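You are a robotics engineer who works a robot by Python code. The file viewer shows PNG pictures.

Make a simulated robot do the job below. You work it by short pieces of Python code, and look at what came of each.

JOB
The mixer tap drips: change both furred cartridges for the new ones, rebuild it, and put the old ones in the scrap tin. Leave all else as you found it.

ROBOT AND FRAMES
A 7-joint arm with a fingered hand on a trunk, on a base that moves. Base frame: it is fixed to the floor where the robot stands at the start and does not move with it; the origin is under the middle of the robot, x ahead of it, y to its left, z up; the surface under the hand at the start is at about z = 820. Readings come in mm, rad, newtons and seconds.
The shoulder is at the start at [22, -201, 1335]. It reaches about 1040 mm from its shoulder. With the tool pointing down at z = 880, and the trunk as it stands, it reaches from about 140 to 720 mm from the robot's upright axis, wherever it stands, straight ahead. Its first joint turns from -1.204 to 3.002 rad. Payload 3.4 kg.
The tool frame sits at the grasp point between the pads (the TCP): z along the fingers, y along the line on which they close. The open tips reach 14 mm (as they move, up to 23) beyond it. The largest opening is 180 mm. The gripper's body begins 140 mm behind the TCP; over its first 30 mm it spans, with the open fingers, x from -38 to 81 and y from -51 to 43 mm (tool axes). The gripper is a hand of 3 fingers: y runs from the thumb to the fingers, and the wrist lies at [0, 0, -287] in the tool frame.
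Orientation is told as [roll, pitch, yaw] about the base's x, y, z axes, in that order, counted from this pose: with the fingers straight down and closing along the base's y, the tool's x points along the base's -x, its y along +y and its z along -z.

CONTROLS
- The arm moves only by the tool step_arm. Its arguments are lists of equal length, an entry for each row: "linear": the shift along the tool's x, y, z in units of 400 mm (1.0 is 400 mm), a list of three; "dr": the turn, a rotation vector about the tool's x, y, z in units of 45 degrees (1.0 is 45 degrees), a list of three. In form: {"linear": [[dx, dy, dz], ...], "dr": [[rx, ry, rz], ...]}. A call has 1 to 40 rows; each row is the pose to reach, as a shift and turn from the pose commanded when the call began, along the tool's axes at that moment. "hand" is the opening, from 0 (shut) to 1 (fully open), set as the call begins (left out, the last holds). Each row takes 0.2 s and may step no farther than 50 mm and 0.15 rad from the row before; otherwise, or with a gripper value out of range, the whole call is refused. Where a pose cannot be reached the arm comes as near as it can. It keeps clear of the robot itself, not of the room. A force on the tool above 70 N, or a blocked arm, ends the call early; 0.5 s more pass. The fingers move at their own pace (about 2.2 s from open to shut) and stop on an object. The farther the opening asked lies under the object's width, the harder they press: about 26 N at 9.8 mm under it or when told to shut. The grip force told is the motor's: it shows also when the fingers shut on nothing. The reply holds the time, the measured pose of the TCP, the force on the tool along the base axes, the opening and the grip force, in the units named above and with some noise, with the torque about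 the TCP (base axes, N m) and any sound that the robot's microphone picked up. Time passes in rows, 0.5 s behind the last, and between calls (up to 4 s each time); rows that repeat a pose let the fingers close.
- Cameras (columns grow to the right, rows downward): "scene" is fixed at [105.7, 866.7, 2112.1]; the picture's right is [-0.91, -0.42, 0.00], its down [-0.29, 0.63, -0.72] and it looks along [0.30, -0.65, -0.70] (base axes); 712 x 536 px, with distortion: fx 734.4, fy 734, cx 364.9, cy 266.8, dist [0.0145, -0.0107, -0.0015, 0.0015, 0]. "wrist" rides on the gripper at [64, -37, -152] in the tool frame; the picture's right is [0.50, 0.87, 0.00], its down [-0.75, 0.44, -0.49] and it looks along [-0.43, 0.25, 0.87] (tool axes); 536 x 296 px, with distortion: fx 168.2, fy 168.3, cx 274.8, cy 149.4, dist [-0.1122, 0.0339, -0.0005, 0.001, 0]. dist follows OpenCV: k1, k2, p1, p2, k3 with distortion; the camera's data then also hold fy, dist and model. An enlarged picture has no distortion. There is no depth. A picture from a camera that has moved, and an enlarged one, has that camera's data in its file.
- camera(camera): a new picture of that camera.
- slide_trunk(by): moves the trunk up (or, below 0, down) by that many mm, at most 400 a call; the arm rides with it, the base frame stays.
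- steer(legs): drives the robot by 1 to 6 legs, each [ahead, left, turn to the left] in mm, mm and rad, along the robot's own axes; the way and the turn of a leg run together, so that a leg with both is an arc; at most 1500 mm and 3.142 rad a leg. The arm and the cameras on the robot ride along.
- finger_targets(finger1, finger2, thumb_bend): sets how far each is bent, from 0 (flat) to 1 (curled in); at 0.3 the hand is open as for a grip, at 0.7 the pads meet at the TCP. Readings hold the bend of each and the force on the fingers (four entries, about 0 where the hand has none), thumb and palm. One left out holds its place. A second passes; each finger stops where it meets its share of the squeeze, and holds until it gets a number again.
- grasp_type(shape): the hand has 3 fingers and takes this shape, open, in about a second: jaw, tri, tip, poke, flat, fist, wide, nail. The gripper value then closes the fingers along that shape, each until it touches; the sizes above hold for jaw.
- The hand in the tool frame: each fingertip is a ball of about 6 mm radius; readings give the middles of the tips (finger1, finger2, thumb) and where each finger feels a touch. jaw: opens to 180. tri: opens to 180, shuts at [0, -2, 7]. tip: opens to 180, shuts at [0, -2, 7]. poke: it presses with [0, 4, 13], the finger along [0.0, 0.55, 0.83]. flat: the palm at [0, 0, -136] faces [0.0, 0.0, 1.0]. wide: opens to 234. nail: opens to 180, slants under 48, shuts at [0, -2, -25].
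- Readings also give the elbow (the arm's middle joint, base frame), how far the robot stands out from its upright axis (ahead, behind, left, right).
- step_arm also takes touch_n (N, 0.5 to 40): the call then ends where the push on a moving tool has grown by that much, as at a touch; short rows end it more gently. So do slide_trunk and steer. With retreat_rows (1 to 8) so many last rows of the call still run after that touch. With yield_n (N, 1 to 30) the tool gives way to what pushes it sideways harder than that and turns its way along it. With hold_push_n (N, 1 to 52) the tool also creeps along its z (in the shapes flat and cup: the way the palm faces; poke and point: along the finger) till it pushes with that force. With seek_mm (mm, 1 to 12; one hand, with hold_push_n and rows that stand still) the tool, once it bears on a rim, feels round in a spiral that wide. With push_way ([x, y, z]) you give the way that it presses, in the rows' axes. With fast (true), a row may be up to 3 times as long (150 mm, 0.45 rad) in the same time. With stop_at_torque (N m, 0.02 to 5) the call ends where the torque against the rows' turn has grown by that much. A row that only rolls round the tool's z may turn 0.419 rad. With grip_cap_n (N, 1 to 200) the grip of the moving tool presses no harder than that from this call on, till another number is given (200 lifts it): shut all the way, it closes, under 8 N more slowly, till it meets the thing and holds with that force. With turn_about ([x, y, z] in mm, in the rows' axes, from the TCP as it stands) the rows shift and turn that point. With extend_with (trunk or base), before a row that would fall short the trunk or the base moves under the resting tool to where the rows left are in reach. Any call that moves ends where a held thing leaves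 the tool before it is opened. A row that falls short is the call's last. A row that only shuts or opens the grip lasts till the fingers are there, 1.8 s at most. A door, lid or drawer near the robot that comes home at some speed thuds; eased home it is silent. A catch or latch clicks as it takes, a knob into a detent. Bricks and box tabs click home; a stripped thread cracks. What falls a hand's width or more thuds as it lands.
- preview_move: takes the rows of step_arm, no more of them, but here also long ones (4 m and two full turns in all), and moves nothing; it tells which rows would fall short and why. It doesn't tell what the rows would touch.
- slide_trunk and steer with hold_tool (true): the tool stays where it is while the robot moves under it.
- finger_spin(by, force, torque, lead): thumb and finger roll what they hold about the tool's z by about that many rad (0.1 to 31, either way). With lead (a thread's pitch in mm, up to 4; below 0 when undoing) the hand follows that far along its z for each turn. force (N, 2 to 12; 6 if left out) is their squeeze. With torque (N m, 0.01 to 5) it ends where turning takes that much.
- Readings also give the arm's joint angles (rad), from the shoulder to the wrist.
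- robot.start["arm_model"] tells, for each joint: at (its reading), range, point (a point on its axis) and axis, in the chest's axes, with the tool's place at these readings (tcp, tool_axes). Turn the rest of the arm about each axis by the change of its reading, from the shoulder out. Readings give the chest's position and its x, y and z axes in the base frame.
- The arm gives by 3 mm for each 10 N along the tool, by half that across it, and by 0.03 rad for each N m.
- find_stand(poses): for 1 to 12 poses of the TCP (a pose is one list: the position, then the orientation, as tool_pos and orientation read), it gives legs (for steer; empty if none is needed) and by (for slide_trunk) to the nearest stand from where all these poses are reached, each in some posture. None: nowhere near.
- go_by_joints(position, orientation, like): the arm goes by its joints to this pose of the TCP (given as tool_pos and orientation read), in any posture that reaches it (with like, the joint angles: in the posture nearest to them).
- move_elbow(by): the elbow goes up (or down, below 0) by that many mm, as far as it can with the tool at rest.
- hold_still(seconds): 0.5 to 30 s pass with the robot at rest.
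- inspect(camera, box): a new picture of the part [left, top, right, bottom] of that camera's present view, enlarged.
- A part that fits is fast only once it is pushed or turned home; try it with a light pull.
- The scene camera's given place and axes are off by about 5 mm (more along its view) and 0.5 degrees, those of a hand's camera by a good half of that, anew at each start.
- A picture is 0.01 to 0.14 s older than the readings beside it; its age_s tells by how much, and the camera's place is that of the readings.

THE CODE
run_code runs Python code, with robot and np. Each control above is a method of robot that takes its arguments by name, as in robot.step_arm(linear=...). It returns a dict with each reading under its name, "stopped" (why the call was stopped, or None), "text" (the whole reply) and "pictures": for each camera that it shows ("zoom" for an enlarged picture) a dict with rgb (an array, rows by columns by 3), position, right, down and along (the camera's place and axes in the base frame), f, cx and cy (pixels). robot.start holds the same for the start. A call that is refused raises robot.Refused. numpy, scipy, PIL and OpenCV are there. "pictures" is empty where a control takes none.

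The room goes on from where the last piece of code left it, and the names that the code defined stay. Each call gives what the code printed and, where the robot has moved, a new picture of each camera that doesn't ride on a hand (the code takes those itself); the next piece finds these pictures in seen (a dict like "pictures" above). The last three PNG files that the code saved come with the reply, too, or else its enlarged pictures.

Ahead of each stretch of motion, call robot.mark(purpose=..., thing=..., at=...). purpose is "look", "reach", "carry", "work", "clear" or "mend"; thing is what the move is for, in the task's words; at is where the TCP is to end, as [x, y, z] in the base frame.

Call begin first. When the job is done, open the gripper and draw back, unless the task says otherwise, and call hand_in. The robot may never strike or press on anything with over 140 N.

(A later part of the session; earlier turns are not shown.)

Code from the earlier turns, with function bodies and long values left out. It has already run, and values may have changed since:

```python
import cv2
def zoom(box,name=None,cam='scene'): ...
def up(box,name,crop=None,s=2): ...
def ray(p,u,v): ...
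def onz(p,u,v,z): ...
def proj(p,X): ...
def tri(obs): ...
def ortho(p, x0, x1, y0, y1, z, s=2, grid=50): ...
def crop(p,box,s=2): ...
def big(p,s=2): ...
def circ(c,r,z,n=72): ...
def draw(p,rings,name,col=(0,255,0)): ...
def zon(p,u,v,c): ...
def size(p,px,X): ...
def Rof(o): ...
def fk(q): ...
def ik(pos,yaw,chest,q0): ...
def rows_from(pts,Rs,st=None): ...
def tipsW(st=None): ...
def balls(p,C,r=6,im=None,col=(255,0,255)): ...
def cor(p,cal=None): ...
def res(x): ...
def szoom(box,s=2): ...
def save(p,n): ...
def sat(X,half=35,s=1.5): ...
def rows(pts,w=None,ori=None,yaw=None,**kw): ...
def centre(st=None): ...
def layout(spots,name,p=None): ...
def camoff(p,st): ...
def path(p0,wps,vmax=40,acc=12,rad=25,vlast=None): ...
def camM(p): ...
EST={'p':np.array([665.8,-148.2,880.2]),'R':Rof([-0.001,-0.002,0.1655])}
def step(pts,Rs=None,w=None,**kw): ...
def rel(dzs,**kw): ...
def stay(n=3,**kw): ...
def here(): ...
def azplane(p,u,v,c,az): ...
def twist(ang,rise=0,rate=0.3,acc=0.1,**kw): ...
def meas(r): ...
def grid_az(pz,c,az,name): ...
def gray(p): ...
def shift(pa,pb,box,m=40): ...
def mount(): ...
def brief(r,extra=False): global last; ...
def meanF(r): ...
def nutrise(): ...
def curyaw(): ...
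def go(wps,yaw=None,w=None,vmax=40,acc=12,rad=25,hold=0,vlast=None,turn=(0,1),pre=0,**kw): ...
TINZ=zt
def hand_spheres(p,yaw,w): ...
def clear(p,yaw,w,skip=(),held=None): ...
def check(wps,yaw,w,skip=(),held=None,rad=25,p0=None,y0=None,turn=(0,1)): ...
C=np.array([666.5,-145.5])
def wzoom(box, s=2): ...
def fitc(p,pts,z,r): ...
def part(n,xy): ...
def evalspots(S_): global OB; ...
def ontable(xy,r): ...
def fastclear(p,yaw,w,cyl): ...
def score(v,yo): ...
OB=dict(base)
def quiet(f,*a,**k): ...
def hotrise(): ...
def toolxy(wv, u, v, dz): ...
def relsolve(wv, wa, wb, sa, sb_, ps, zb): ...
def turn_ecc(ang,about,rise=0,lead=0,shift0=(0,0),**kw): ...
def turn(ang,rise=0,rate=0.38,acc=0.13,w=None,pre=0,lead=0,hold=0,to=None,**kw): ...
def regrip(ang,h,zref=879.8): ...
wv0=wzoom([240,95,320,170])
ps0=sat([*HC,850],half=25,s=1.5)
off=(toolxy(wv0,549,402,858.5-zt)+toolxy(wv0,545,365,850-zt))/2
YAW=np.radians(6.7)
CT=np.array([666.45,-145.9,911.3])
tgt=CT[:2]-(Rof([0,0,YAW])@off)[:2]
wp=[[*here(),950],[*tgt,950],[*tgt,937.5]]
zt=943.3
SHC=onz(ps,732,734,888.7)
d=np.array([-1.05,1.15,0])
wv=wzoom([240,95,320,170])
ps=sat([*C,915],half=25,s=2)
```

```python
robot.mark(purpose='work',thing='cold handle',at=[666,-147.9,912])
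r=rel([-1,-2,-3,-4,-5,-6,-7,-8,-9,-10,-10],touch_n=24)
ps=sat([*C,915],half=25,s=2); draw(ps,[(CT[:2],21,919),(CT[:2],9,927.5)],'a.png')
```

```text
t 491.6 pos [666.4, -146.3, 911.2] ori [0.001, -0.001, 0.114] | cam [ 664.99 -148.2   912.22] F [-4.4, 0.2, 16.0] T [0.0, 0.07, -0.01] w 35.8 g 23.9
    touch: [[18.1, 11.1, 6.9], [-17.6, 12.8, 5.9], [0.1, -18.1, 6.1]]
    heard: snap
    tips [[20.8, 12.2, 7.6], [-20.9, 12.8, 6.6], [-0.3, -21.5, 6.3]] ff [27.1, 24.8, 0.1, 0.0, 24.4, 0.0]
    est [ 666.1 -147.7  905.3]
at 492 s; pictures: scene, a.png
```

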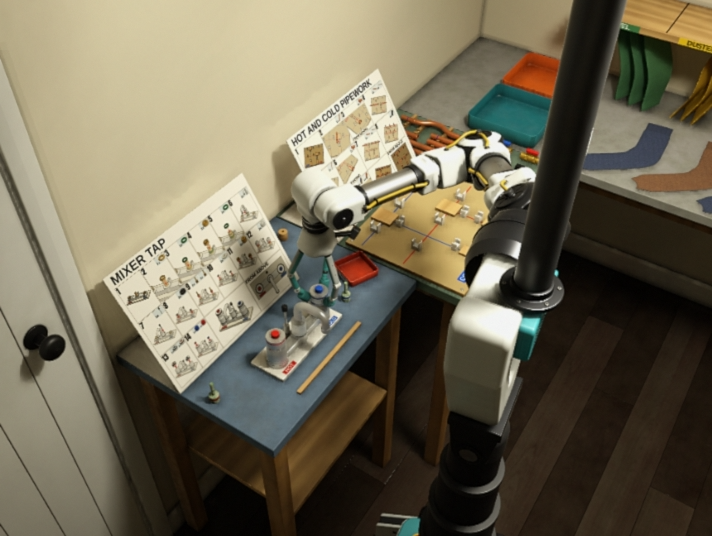

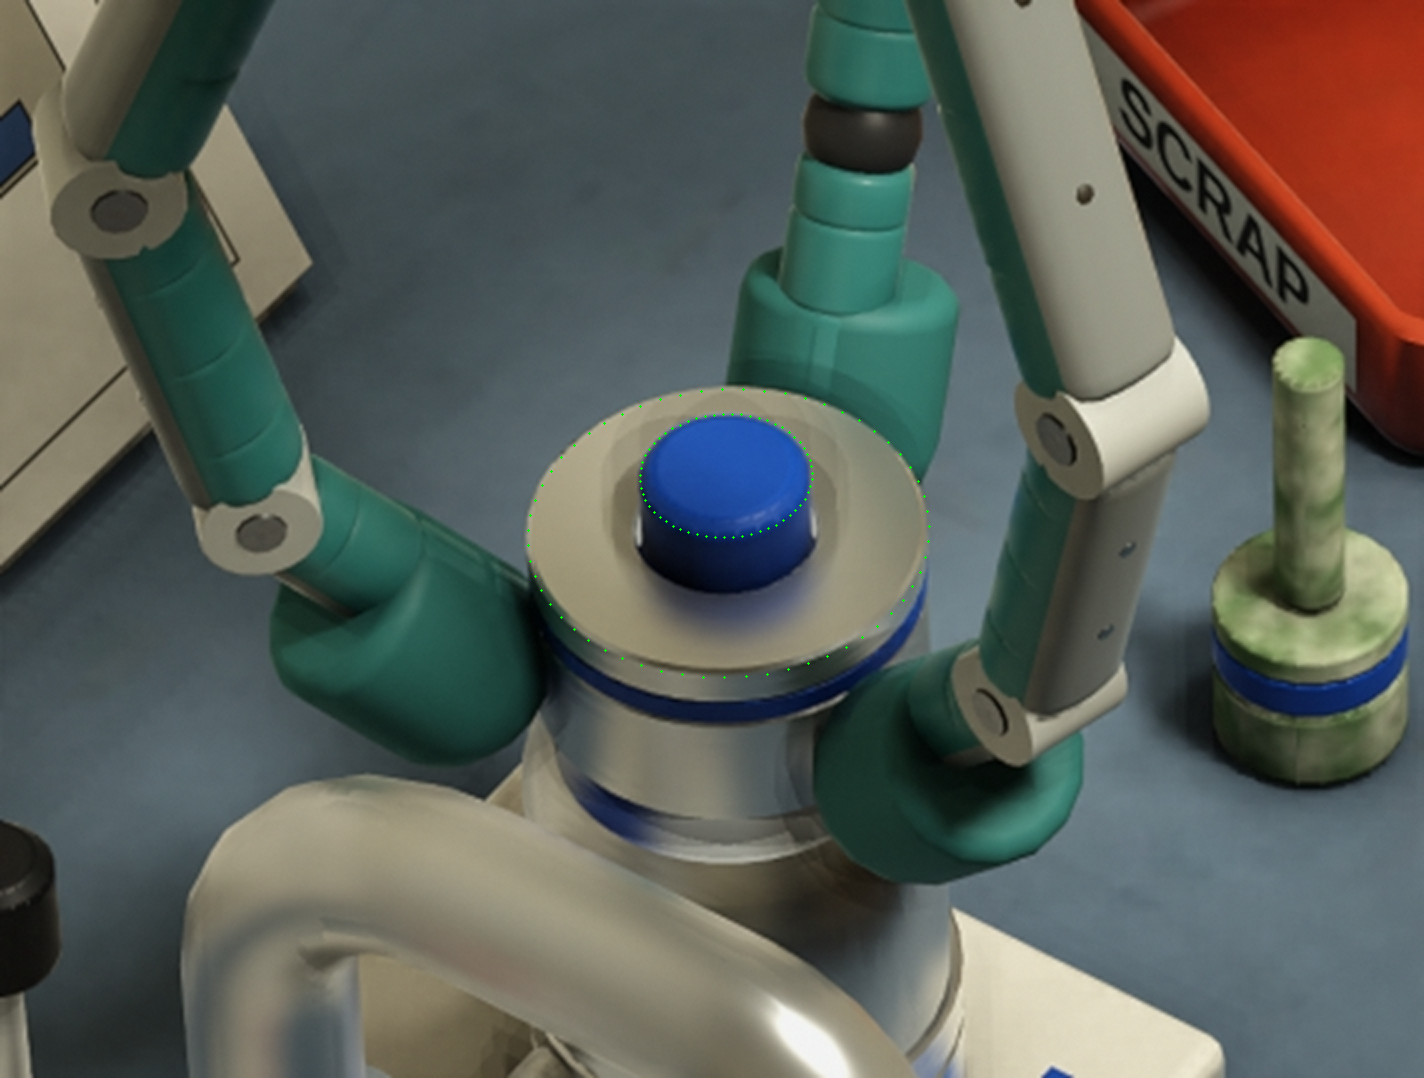

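```python
robot.mark(purpose='work',thing='cold handle',at=[665.7,-147.7,913.5])
r=rel([[-0.4,0,z] for z in (3,6,9,10.7,11.3,11.3,11.3)])
ps=sat([*C,915],half=25,s=2); draw(ps,[(CT[:2],21,919),(CT[:2],9,927.5)],'a.png')
pt=sat([655,-315,835],half=32,s=2); save(pt,'b.png')
ph=sat([765,152,845],half=22,s=1.5); draw(ph,[((765.3,152.5),11,842),((765.3,152.5),4,878)],'c.png')
```

```text
t 493.1 pos [665.5, -146.8, 913.1] ori [0.003, 0.003, 0.114] | cam [ 665.65 -146.59  913.54] F [0.4, 1.5, -6.4] T [0.02, 0.0, 0.0] w 35.2 g 23.6
    mean force: [0.04, 2.04, -5.76]
    touch: [[18.0, 10.4, 6.7], [-19.2, 12.2, 7.2], [0.0, -18.5, 7.3]]
    tips [[20.2, 11.8, 6.4], [-20.7, 12.8, 7.4], [-0.1, -21.6, 6.4]] ff [24.6, 25.5, 0.1, 0.0, 21.7, 0.1]
    est [ 665.7 -147.3  916.1]
at 493 s; pictures: scene, a.png, b.png, c.png
```

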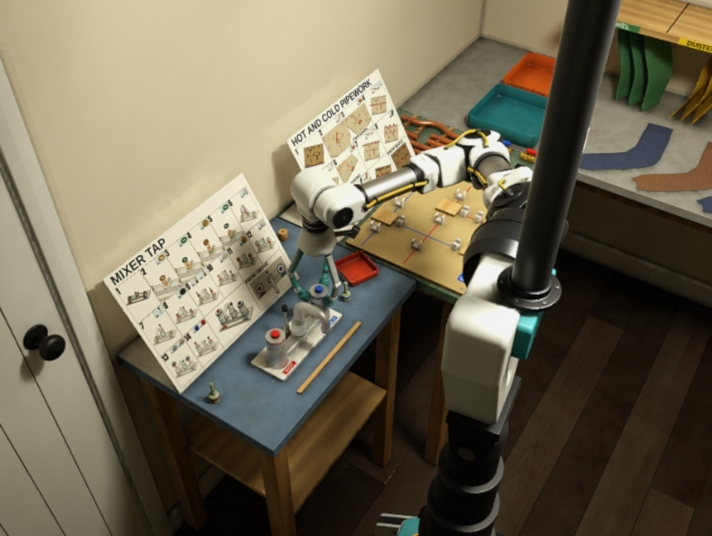

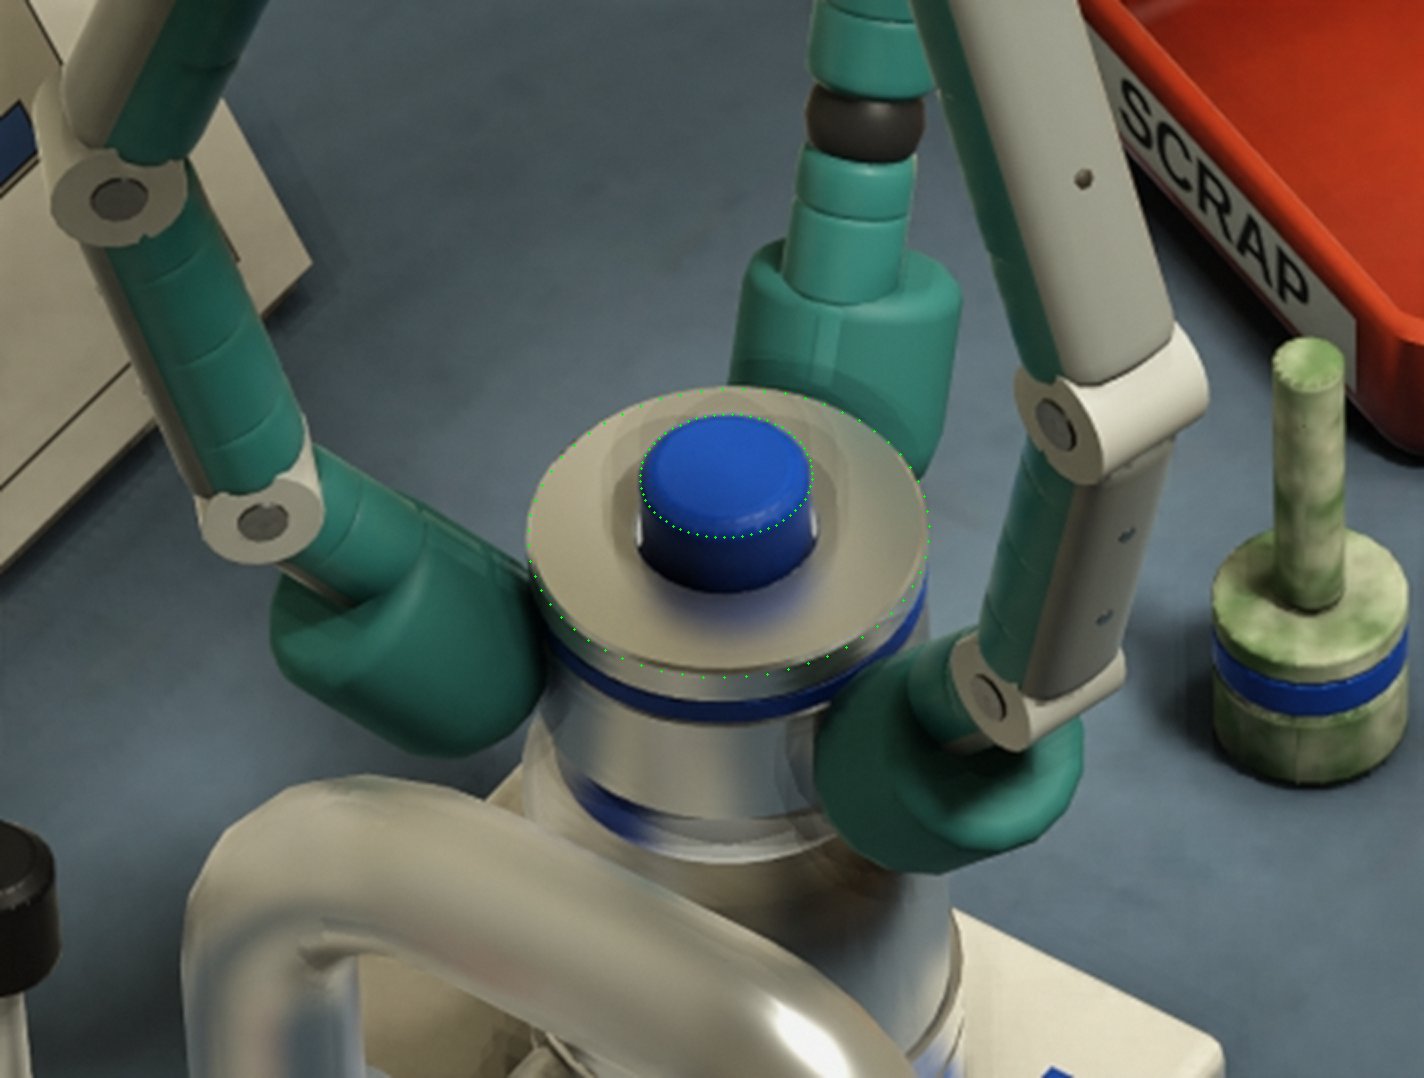

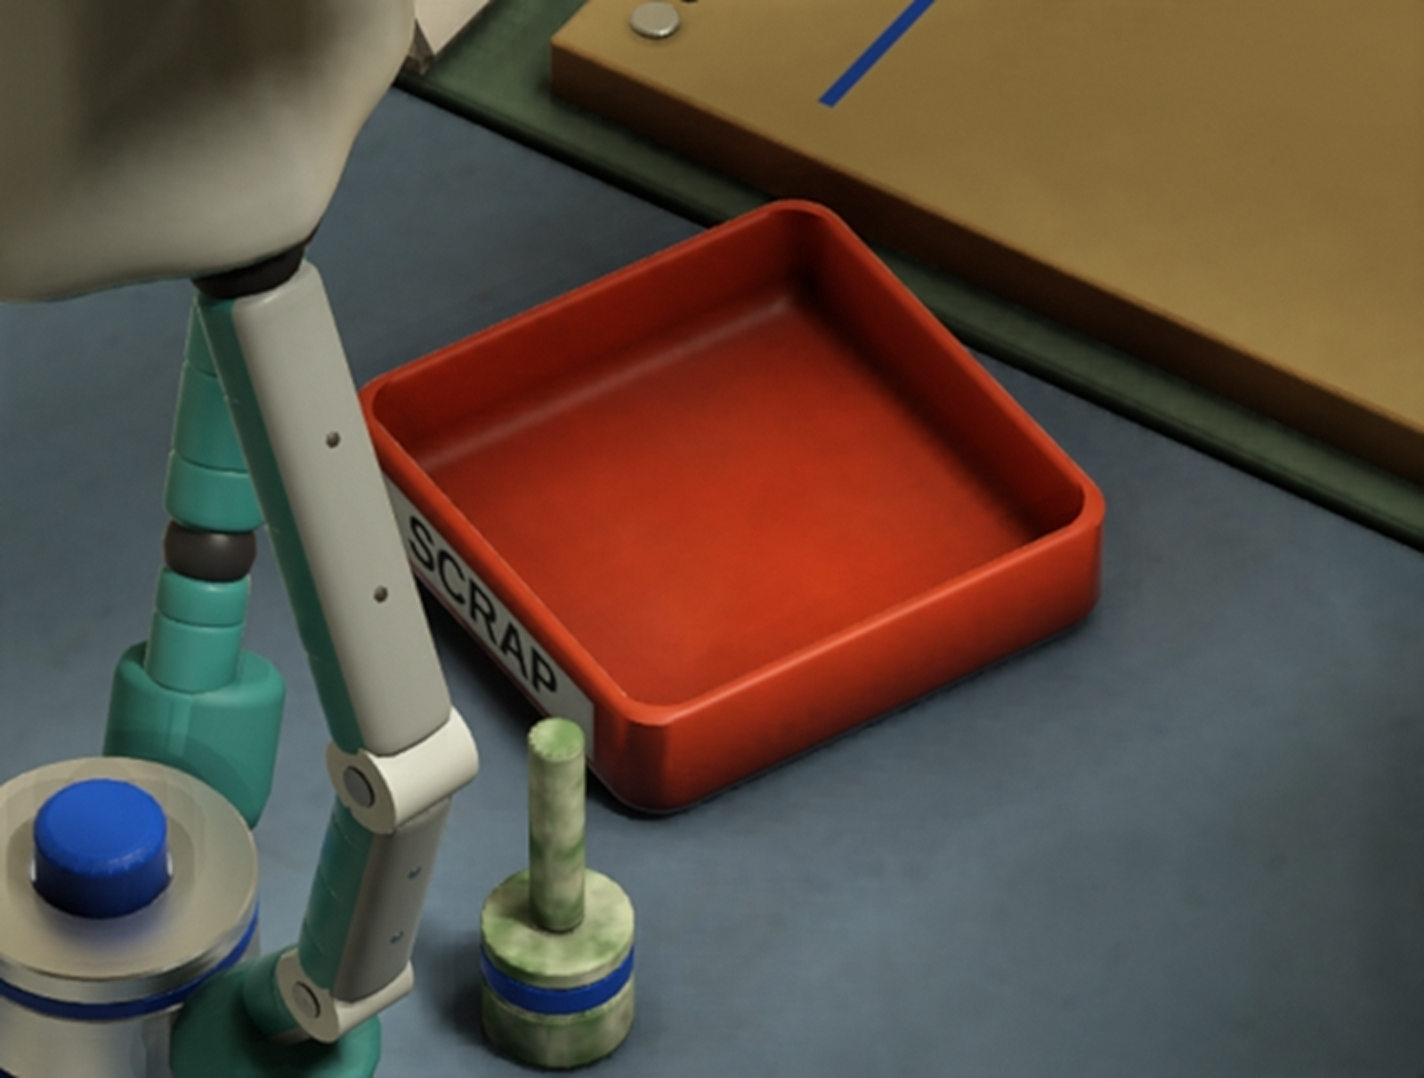

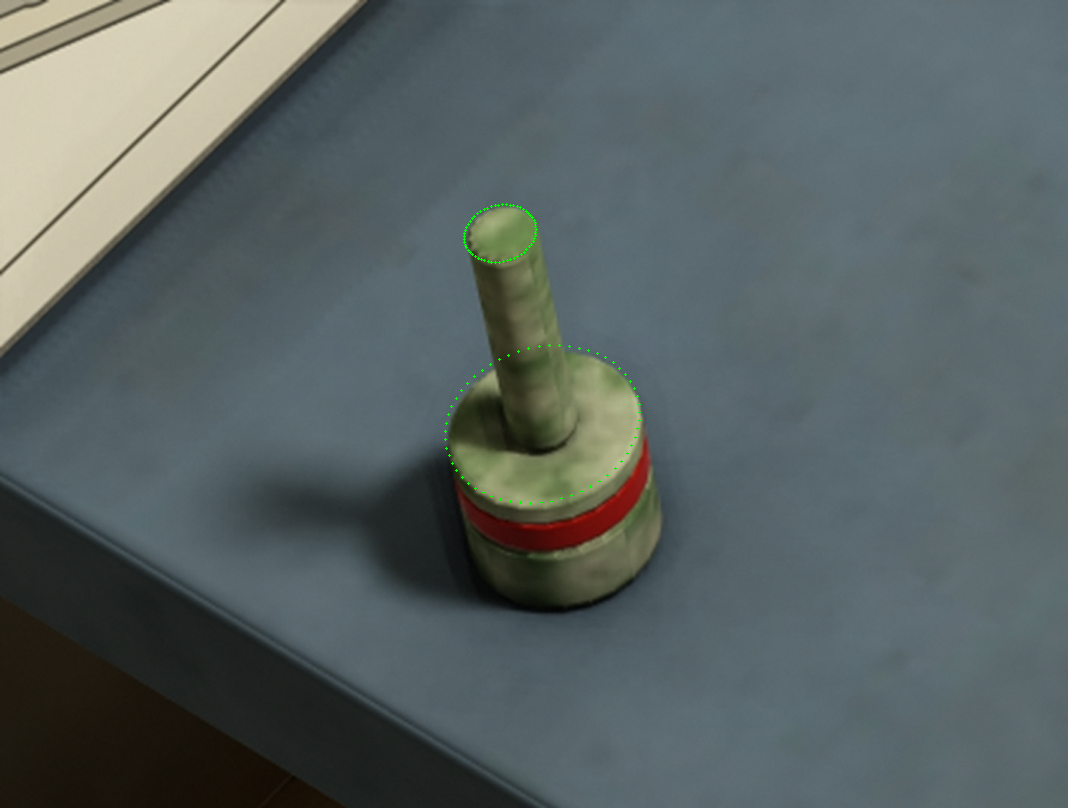

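```python
TI=np.array([onz(pt,u,v,841)[:2] for u,v in [(645,718),(1098,508),(805,197),(368,393)]]); print(TI.round(1),[round(np.linalg.norm(TI[i]-TI[i-1]),1) for i in range(4)],TI.mean(0))
print('outer bottom',onz(pt,655,812,822),'corner z',zon(pt,655,725,onz(pt,655,812,822)))
OC=onz(pt,558,922,842)[:2]; print(OC,onz(pt,557,740,878))
TC=TI.mean(0)
W=np.concatenate([np.linspace(TI[i-1],TI[i],45) for i in range(4)])
def tinclear(p,yaw,w):
    S_=hand_spheres(p,yaw,w); S_=S_[S_[:,2]-S_[:,3]<TINZ+12]
    if len(S_)==0: return 20
    best=99
    for x,y,z,rr in S_:
        d=cv2.pointPolygonTest(TI.astype(np.float32),(float(x),float(y)),True)
        dh=d if d>0 else max(0,-d-3)
        best=min(best,np.hypot(dh,max(z-841,0))-rr)
    return best
def zmin(xy,yaw,w,m=2):
    for z in np.arange(847.5,866,0.5):
        if tinclear([*xy,z],yaw,w)>=m: return z
    return 866
res=[]
for yd in range(-60,60,5):
    for dx in range(-21,22,3):
        for dy in range(-21,22,3):
            xy=TC+[dx,dy]
            if cv2.pointPolygonTest(TI.astype(np.float32),tuple(map(float,xy)),True)<17: continue
            res.append((zmin(xy,np.radians(yd),26),yd,dx,dy))
res.sort(); print(res[:15])
print(sorted(set(r_[0] for r_ in res)))
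```

```text
[[ 645.9 -272.3]
 [ 604.1 -340. ]
 [ 671.4 -382.8]
 [ 712.3 -316.2]] [np.float64(79.6), np.float64(79.6), np.float64(79.7), np.float64(78.1)] [ 658.41490193 -327.80848327]
outer bottom [ 644.43973937 -272.42507986  822.        ] corner z [ 644.4 -272.4  840.1]
[ 639.26054528 -229.20461963] [ 639.52793321 -230.05117689  878.        ]
[(np.float64(848.5), 35, -6, -6), (np.float64(848.5), 40, -6, -3), (np.float64(849.0), -50, -3, 6), (np.float64(849.0), -45, 0, 6), (np.float64(849.0), -40, 0, 6), (np.float64(849.0), -40, 3, 9), (np.float64(849.0), -35, 3, 6), (np.float64(849.0), -30, 6, 9), (np.float64(849.0), -25, 6, 6), (np.float64(849.0), -20, 6, 3), (np.float64(849.0), -15, 6, 0), (np.float64(849.0), 10, 3, -6), (np.float64(849.0), 15, 0, -6), (np.float64(849.0), 20, 0, -6), (np.float64(849.0), 25, -3, -6)]
[np.float64(848.5), np.float64(849.0), np.float64(849.5), np.float64(850.0), np.float64(850.5), np.float64(851.0), np.float64(851.5), np.float64(852.0), np.float64(852.5), np.float64(853.0), np.float64(853.5), np.float64(854.0), np.float64(854.5), np.float64(855.0), np.float64(855.5), np.float64(856.0), np.float64(856.5), np.float64(857.0), np.float64(857.5), np.float64(858.0), np.float64(858.5), np.float64(859.0), np.float64(859.5), np.float64(860.0), np.float64(860.5)]
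at 493 s; pictures: none, as the robot has not moved
```

```python
cand=[r_ for r_ in res if r_[0]<=855]
print(len(cand))
best1={}
for z,yd,dx,dy in res:
    if (dx,dy) not in best1: best1[(dx,dy)]=(z,yd)
def cartclear(p,yaw,w,c):
    S_=hand_spheres(p,yaw,w); X=S_[:,:3]; rr=S_[:,3]
    return min((np.hypot(np.maximum(np.hypot(X[:,0]-c[0],X[:,1]-c[1])-r,0),np.maximum(X[:,2]-z,0))-rr).min() for r,z in ((11.2,845),(4,881)))
pairs=[]
for z2,yd2,dx2,dy2 in cand:
    for (dx1,dy1),(z1,yd1) in best1.items():
        if z1>855 or np.hypot(dx1-dx2,dy1-dy2)<26: continue
        cc=cartclear([*(TC+[dx2,dy2]),z2],np.radians(yd2),26,TC+[dx1,dy1])
        if cc>=2: pairs.append((max(z1,z2),z1+z2,round(cc,1),('first',z1,yd1,dx1,dy1),('second',z2,yd2,dx2,dy2),round(np.hypot(dx1-dx2,dy1-dy2),1)))
pairs.sort(key=lambda q:(q[0],q[1],-q[2]))
for q in pairs[:20]: print(q)
```

```text
435
(np.float64(855.0), np.float64(1710.0), np.float64(4.3), ('first', np.float64(855.0), -35, 3, 15), ('second', np.float64(855.0), 5, 6, -12), np.float64(27.2))
at 493 s; pictures: none, as the robot has not moved
```

```python
NW=np.array([[-(TI[i]-TI[i-1])[1],(TI[i]-TI[i-1])[0]] for i in range(4)]); NW/=np.linalg.norm(NW,axis=1)[:,None]
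NW*=np.sign(((TC-TI)*NW).sum(1))[:,None]
def zmin2(xy,yaw,w,m=1.5):
    S_=hand_spheres([*xy,0],yaw,w); S_=S_[S_[:,2]<30]
    d=((S_[:,None,:2]-TI[None])*NW[None]).sum(2).min(1); dh=np.where(d>0,d,np.maximum(0,-d-3))
    R_=S_[:,3]+m; need=np.where(dh<R_,840.5+np.sqrt(np.maximum(R_**2-dh**2,0))-S_[:,2],0)
    return round(float(max(need.max(),848.5)),1)
G=[(dx,dy) for dx in range(-24,25,2) for dy in range(-24,25,2) if ((TC+[dx,dy]-TI)*NW).sum(1).min()>=17]
allz=[(zmin2(TC+g,np.radians(yd),24.5),yd,g) for g in G for yd in range(-60,60,5)]
b1={}
for z,yd,g in sorted(allz):
    b1.setdefault(g,(z,yd))
pairs=[]
for z2,yd2,g2 in allz:
    if z2>854.5: continue
    for g1,(z1,yd1) in b1.items():
        s_=np.hypot(g1[0]-g2[0],g1[1]-g2[1])
        if z1>855.5 or not 25.5<=s_<=34: continue
        a_=(np.degrees(np.arctan2(g1[1]-g2[1],g1[0]-g2[0]))-yd2-90+60)%120-60
        if abs(a_)>12: continue
        cc=cartclear([*(TC+g2),z2],np.radians(yd2),24.5,TC+g1)
        if cc>=2.5: pairs.append((max(z1,z2),round(z1+z2,1),round(float(cc),1),('first',z1,yd1,g1),('second',z2,yd2,g2),round(float(s_),1)))
pairs.sort(key=lambda q:(q[0],q[1],-q[2]))
for q in pairs[:14]: print(q)
```

```text
(851.8, 1703.2, 3.1, ('first', 851.8, -40, (0, 14)), ('second', 851.4, 10, (4, -12)), 26.3)
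(852.2, 1704.1, 3.3, ('first', 851.9, -35, (4, 14)), ('second', 852.2, 5, (6, -12)), 26.1)
(852.4, 1702.2, 3.1, ('first', 852.4, 20, (0, -14)), ('second', 849.8, -50, (-4, 12)), 26.3)
(852.4, 1704.1, 2.9, ('first', 851.7, -60, (-8, 12)), ('second', 852.4, 20, (0, -14)), 27.2)
(852.6, 1704.7, 3.3, ('first', 852.6, 0, (14, -4)), ('second', 852.1, 35, (-12, -6)), 26.1)
(852.7, 1704.1, 3.1, ('first', 851.4, 10, (4, -12)), ('second', 852.7, -45, (-2, 14)), 26.7)
(852.7, 1704.1, 2.6, ('first', 852.7, -45, (-2, 14)), ('second', 851.4, 10, (4, -12)), 26.7)
(852.7, 1704.2, 3.3, ('first', 851.5, -60, (-14, 4)), ('second', 852.7, -25, (12, 6)), 26.1)
(852.7, 1704.5, 2.9, ('first', 852.7, 0, (8, -12)), ('second', 851.8, -40, (0, 14)), 27.2)
(852.7, 1704.9, 3.3, ('first', 852.2, 5, (6, -12)), ('second', 852.7, -45, (-2, 14)), 27.2)
(852.8, 1703.9, 3.2, ('first', 852.8, 30, (-4, -14)), ('second', 851.1, -55, (-6, 12)), 26.1)
(853.0, 1704.7, 2.5, ('first', 851.7, -60, (-8, 12)), ('second', 853.0, 20, (2, -12)), 26.0)
(853.0, 1704.8, 4.0, ('first', 853.0, 0, (10, -12)), ('second', 851.8, -40, (0, 14)), 27.9)
(853.0, 1705.4, 2.6, ('first', 853.0, 0, (10, -12)), ('second', 852.4, -35, (0, 12)), 26.0)
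at 493 s; pictures: none, as the robot has not moved
```

```python
OB['cold']=[(*C,24,855),(*C,22.5,889),(*C,21.5,919.5),(*C,9,928)]
OC=np.array([639.4,-229.6]); OB['c_old']=part('old',OC)
OH=np.array([765.2,152.7])
P1=TC+[0,14]; P2=TC+[5,-14]
print(zmin2(P1,np.radians(-40),24.5),zmin2(P2,np.radians(10),24.5),cartclear([*P2,853],np.radians(10),24.5,P1))
for yd in (-50,-40,-30,-20): print(yd,clear([*OC,846],np.radians(yd),34,skip=('c_old',)),clear([*OC,870],np.radians(yd),54,skip=('c_old',)))
for yd in (-50,-40,-30,-20,-10,0): print(yd,clear([*OH,846],np.radians(yd),34,skip=('h_old',)))
check([[*here(),955],[*OC,955],[*OC,905]],np.radians(-40),54,rad=[15,35],turn=(0.3,1))
check([[*OC,846]],np.radians(-40),34,p0=[*OC,905],y0=np.radians(-40),skip=('c_old',))
```

```text
851.8 853.7 4.7842709744511644
-50 [(9.6, 'plate'), (14.0, 'cold'), (23.4, 'tin')] [(13.3, 'cold'), (22.1, 'plate'), (32.9, 'tin')]
-40 [(11.6, 'plate'), (18.1, 'tin'), (24.1, 'cold')] [(23.3, 'plate'), (23.8, 'cold'), (27.1, 'tin')]
-30 [(12.7, 'tin'), (14.7, 'plate'), (33.1, 'cold')] [(21.7, 'tin'), (25.5, 'plate'), (32.3, 'cold')]
-20 [(7.1, 'tin'), (19.4, 'plate'), (34.2, 'stick')] [(17.0, 'tin'), (29.1, 'plate'), (40.3, 'cold')]
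-50 [(31.8, 'board'), (71.1, 'hot'), (75.4, 'plate')]
-40 [(31.1, 'board'), (66.0, 'hot'), (71.4, 'plate')]
-30 [(31.5, 'board'), (63.8, 'hot'), (68.4, 'plate')]
-20 [(32.9, 'board'), (65.0, 'hot'), (66.5, 'plate')]
-10 [(35.3, 'board'), (66.1, 'plate'), (69.2, 'hot')]
0 [(38.6, 'board'), (67.5, 'plate'), (76.1, 'hot')]
check [(3.2, 'cold', [666.0, -147.0, 918.0]), (27.5, 'rod', [666.0, -147.0, 918.0]), (28.7, 'c_old', [639.0, -230.0, 905.0]), (32.6, 'spoutbase', [666.0, -147.0, 918.0])]
check [(11.6, 'plate', [639.0, -230.0, 846.0]), (18.1, 'tin', [639.0, -230.0, 847.0]), (24.1, 'cold', [639.0, -230.0, 846.0])]
at 493 s; pictures: none, as the robot has not moved
```

```python
robot.mark(purpose='clear',thing='cold handle',at=[665.7,-146.5,914])
r=quiet(rel,[[0,1.0,-2],[0,1.0,-2]],w=54)
YAW=np.radians(-40)
robot.mark(purpose='reach',thing='old cold cartridge',at=[*OC,845.7])
r=quiet(go,[[*here(),956],[*OC,956],[*OC,905]],rad=[15,35],turn=(0.3,1))
wv=wzoom([240,70,320,160]); draw(wv,[(OC,11,842),(OC,4,878)],'c.png')
r=go([[*OC,845.7]],w=35,vmax=18,acc=6,hold=1)
wv=wzoom([240,95,320,170]); draw(wv,[(OC,11,842),(OC,4,878)],'b.png')
ps=sat([*C,900],half=30,s=2); draw(ps,[(CT[:2],21,919),(CT[:2],9,927.5)],'a.png')
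```

```text
t 494.2 [665.6, -147.2, 913.0] yaw 0.114 F [ 0.1 -0.7  0.1] Tz -0.01 w 53.8 g 0.1 []
  t 497.0 [639.5, -230.6, 905.4] yaw -0.699 F [0.6 0.2 0.5] Tz 0.04 w 55.2 g 0.0 []
t 498.8 pos [638.7, -229.1, 846.6] ori [-0.004, 0.002, -0.699] | cam [ 639.74 -229.55  844.97] F [0.2, -0.5, 0.6] T [-0.03, -0.01, 0.03] w 35.0 g 0.0
    tips [[21.1, 12.7, 7.7], [-21.4, 12.3, 7.4], [-0.1, -24.4, 6.3]] ff [0.1, 0.0, 0.0, 0.0, 0.0, 0.0]
    est [ 639.3 -229.5  845.7]
at 499 s; pictures: scene, c.png, b.png, a.png
```

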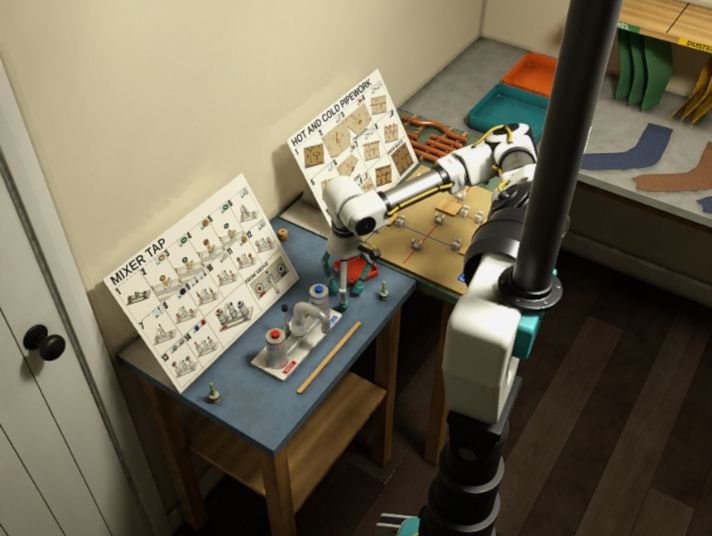

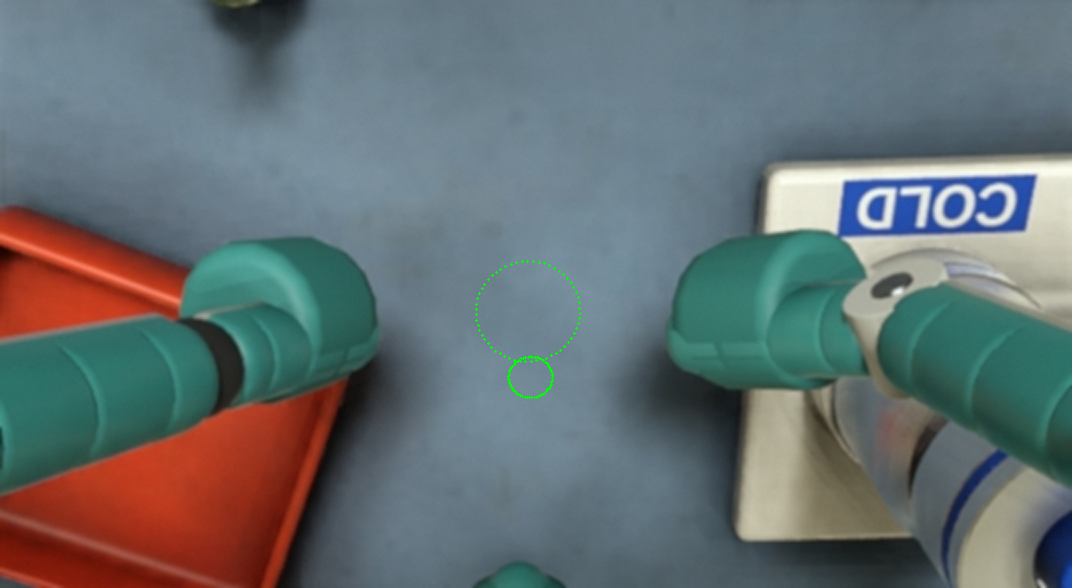

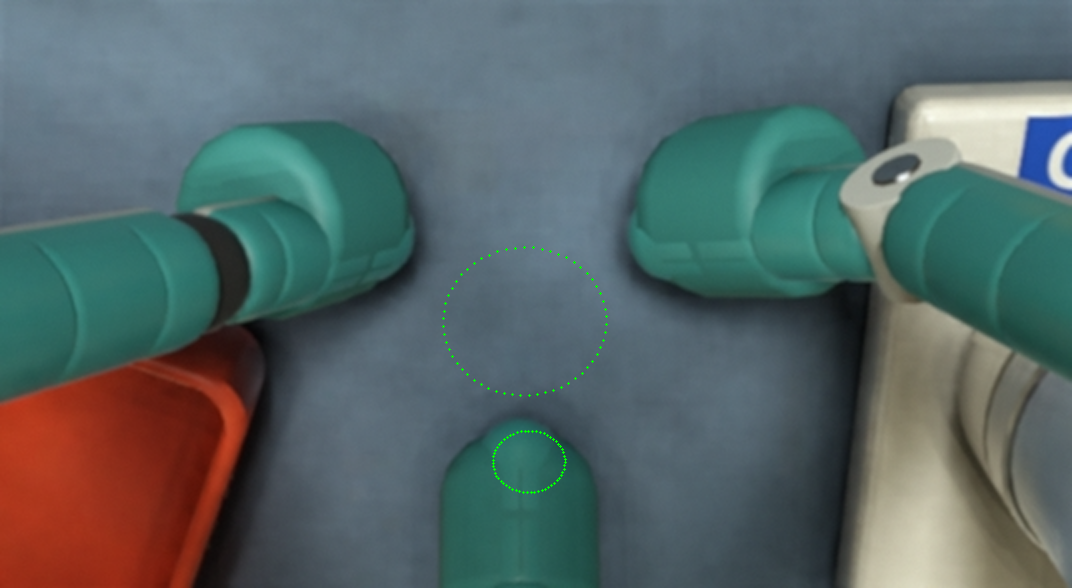

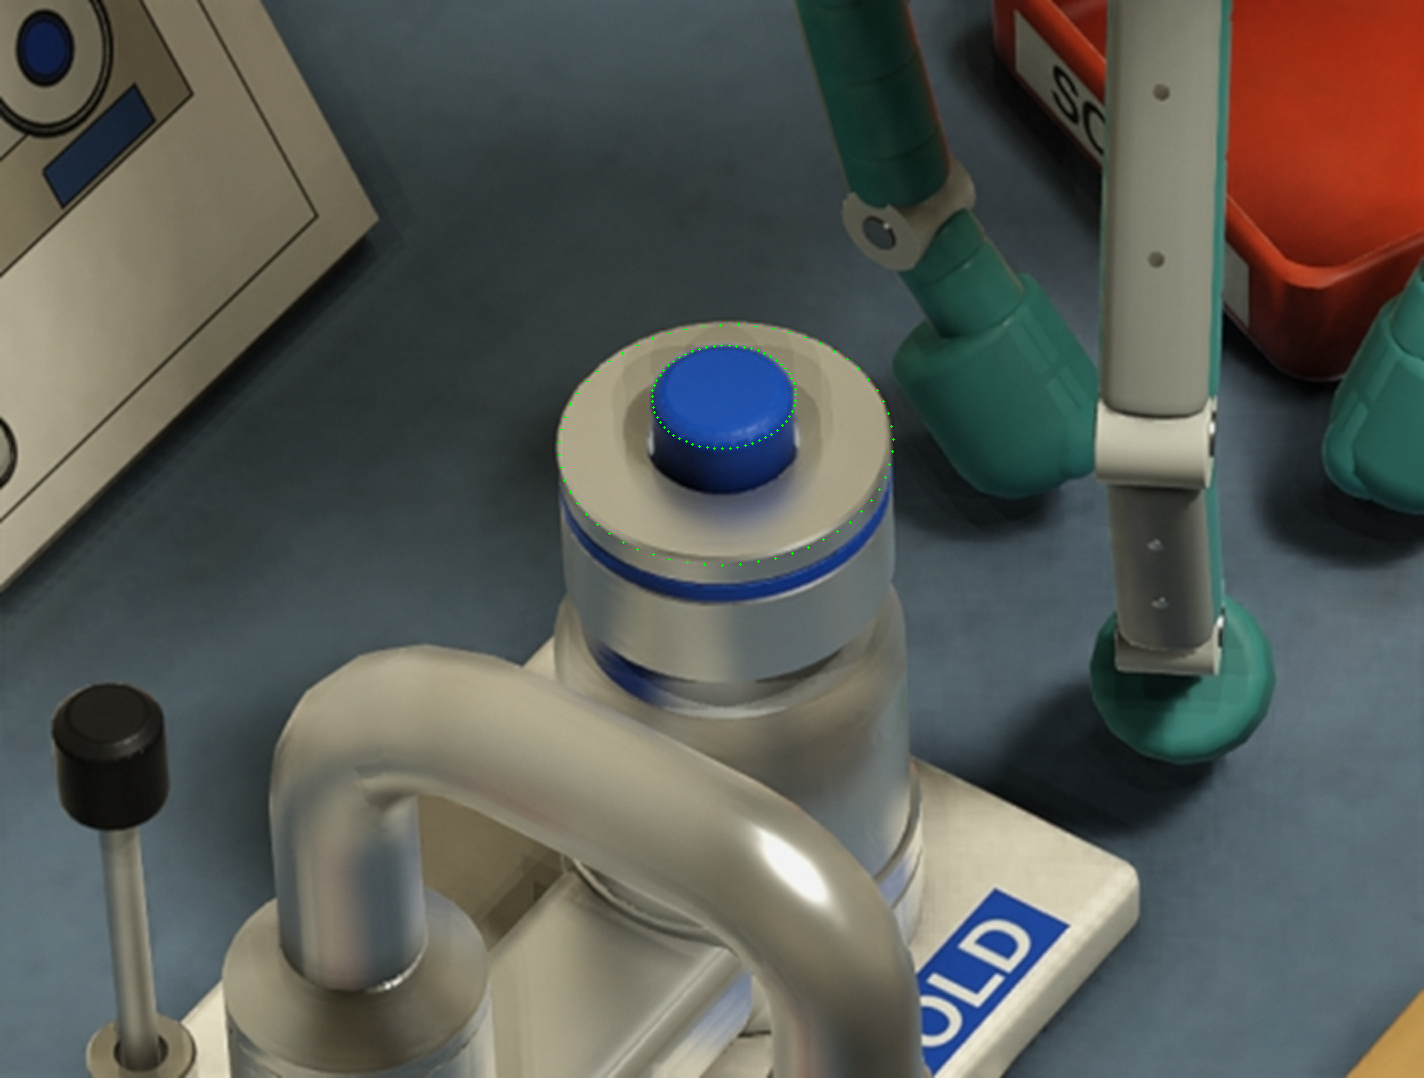

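```python
pz=szoom([358,262,412,316],2); save(pz,'a.png')
wv=wzoom([150,0,400,150],s=2); save(wv,'b.png')
p=robot.camera(camera='scene')['pictures']['scene']
pw=szoom([190,230,430,430],2); save(pw,'c.png')
print(last['text'][:400])
```

```text
t: 498.8
tool_pos: [638.7, -229.1, 846.6]
orientation: [-0.004, 0.002, -0.699]
ft_force: [0.2, -0.5, 0.6]
torque: [-0.03, -0.01, 0.03]
width: 35.0
grip_force: 0.0
shape: jaw
bend: [0.62, 0.62, 0.62]
finger forces: [0.1, 0.0, 0.0, 0.0, 0.0, 0.0]
fingertips: [[21.1, 12.7, 7.7], [-21.4, 12.3, 7.4], [-0.1, -24.4, 6.3]]
joint angles: [0.686, 1.22, -1.115, 2.14, 1.115, -1.4, 0.021]
elbow: [348.2, -433.8
at 499 s; pictures: a.png, b.png, c.png
```

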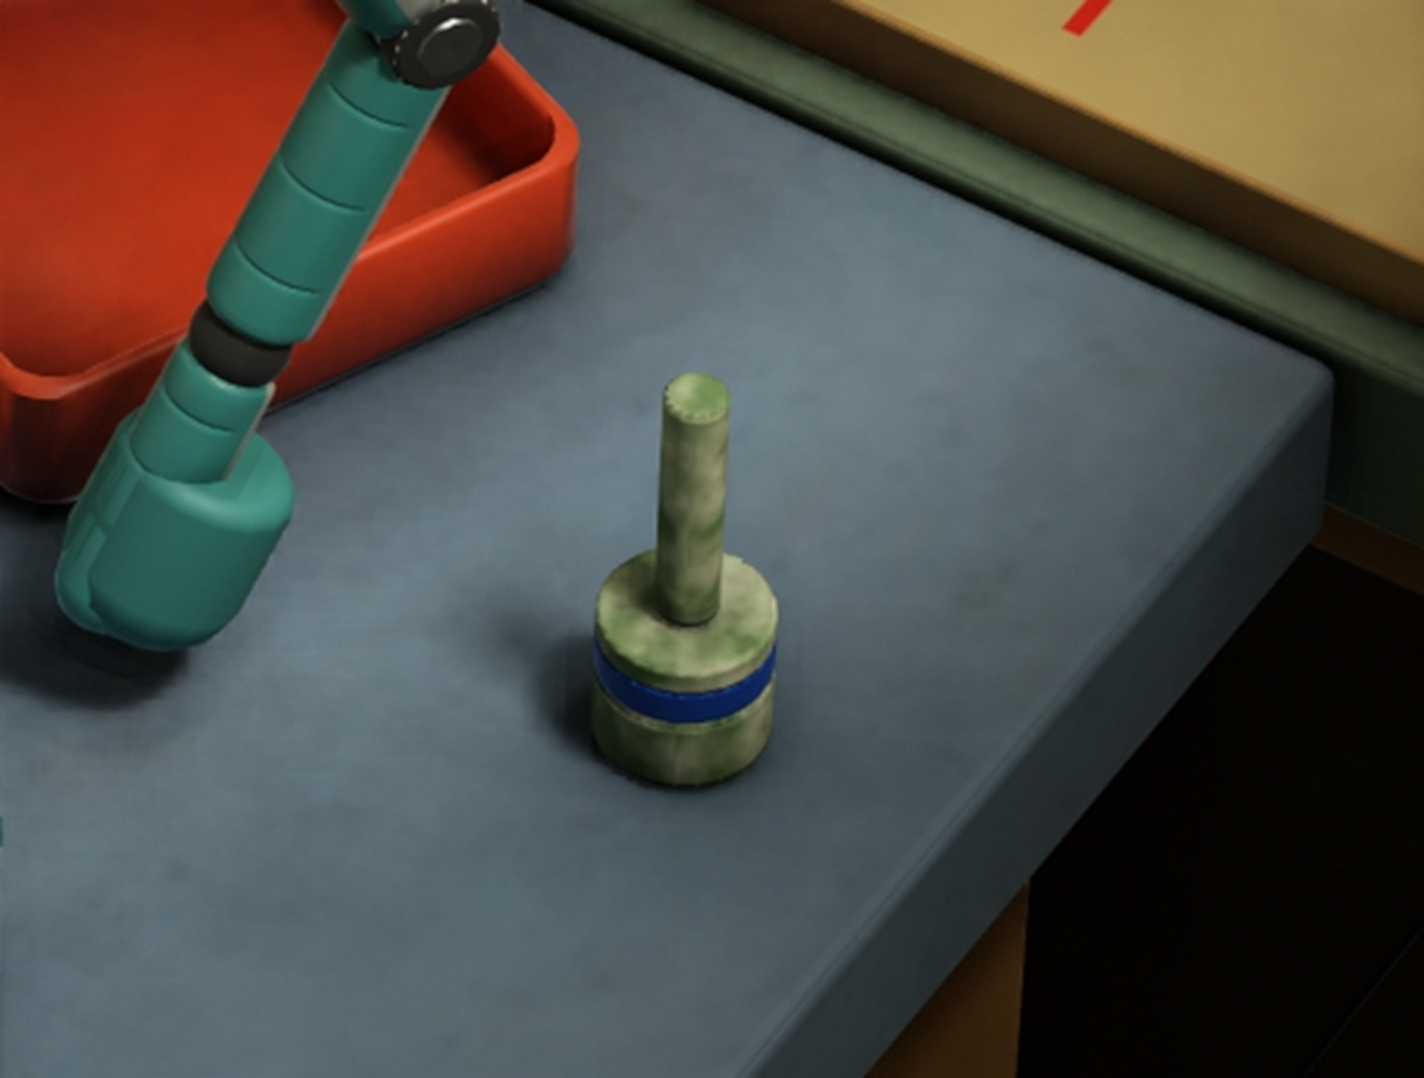

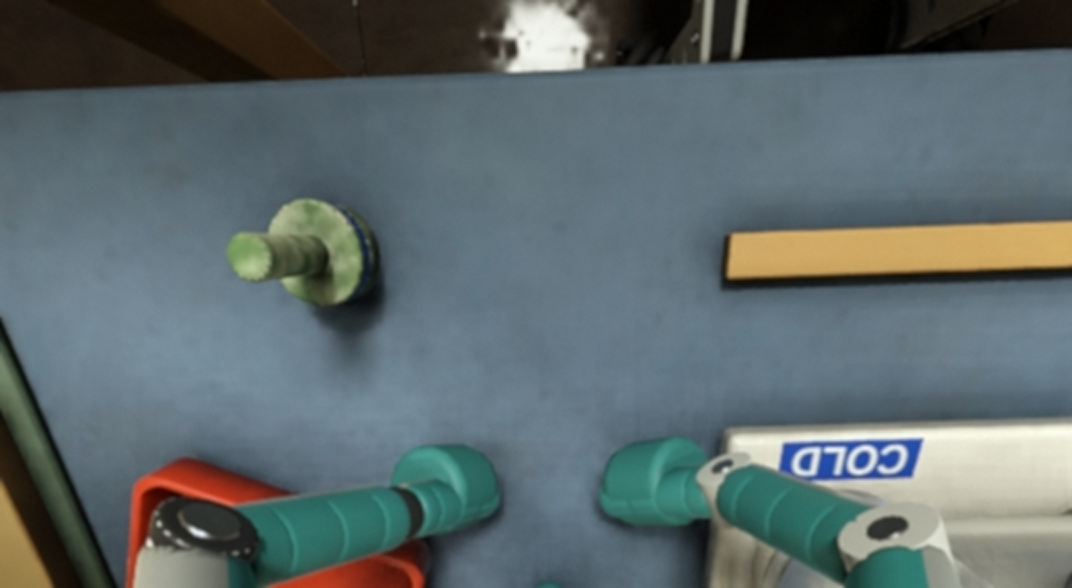

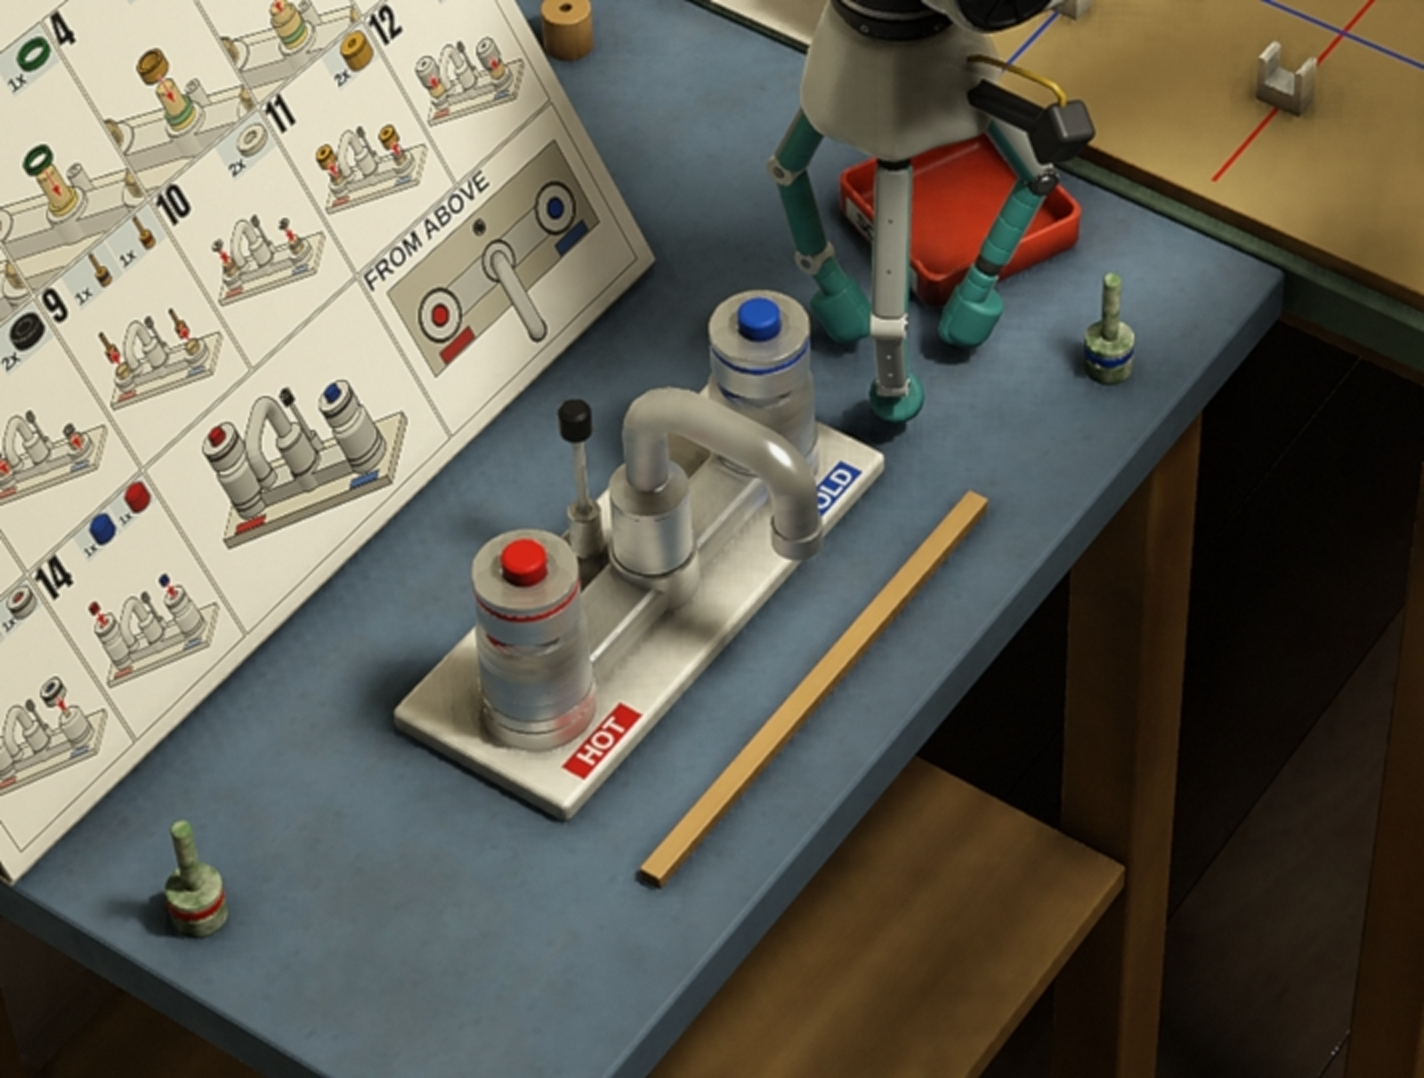

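```python
A_=onz(pz,686,612,842); B_=onz(pz,696,398,878); print(A_,B_,tri([(pz,696,398),(wv,250,257)]),onz(wv,315,252,842))
OC=(A_[:2]+B_[:2])/2; OB['c_old']=part('old',OC)
for yd in (-60,-50,-40,-30,-20): print(yd,clear([*OC,846],np.radians(yd),35,skip=('c_old',)))
wp=[[*here(),906],[*OC,906],[*OC,893]]
check(wp,YAW,35,rad=[40,10])
robot.mark(purpose='mend',thing='old cold cartridge',at=[*OC,845.7])
r=go(wp,rad=[40,10],vmax=30,acc=10)
wv=wzoom([240,70,320,160]); draw(wv,[(OC,11,842),(OC,4,878)],'b.png')
```

```text
[ 558.53824189 -271.09640383  842.        ] [ 558.64315837 -271.73537171  878.        ] (array([ 558.4, -271.5,  878.4]), [0.2, 0.2]) [ 557.84985405 -271.7599102   842.        ]
-60 [(21.9, 'tin'), (48.9, 'stick'), (77.2, 'plate')]
-50 [(22.6, 'tin'), (51.7, 'stick'), (82.7, 'plate')]
-40 [(24.5, 'tin'), (55.9, 'stick'), (89.0, 'plate')]
-30 [(27.6, 'tin'), (61.3, 'stick'), (89.7, 'plate')]
-20 [(31.6, 'tin'), (67.3, 'stick'), (83.4, 'plate')]
check [(12.0, 'plate', [639.0, -230.0, 847.0]), (12.1, 'c_old', [582.0, -259.0, 906.0]), (18.3, 'tin', [639.0, -230.0, 847.0]), (24.2, 'cold', [639.0, -230.0, 847.0])]
t 501.2 pos [557.5, -272.8, 893.6] ori [-0.004, 0.0, -0.699] | cam [ 557.67 -272.97  892.08] F [0.7, 1.1, -0.3] T [0.02, 0.0, 0.02] w 35.4 g 0.0
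    tips [[21.1, 12.7, 7.7], [-21.4, 12.3, 7.4], [-0.1, -24.4, 6.3]] ff [0.0, 0.0, 0.1, 0.1, 0.0, 0.0]
    est [ 558.2 -271.9  892.9]
at 501 s; pictures: scene, b.png
```

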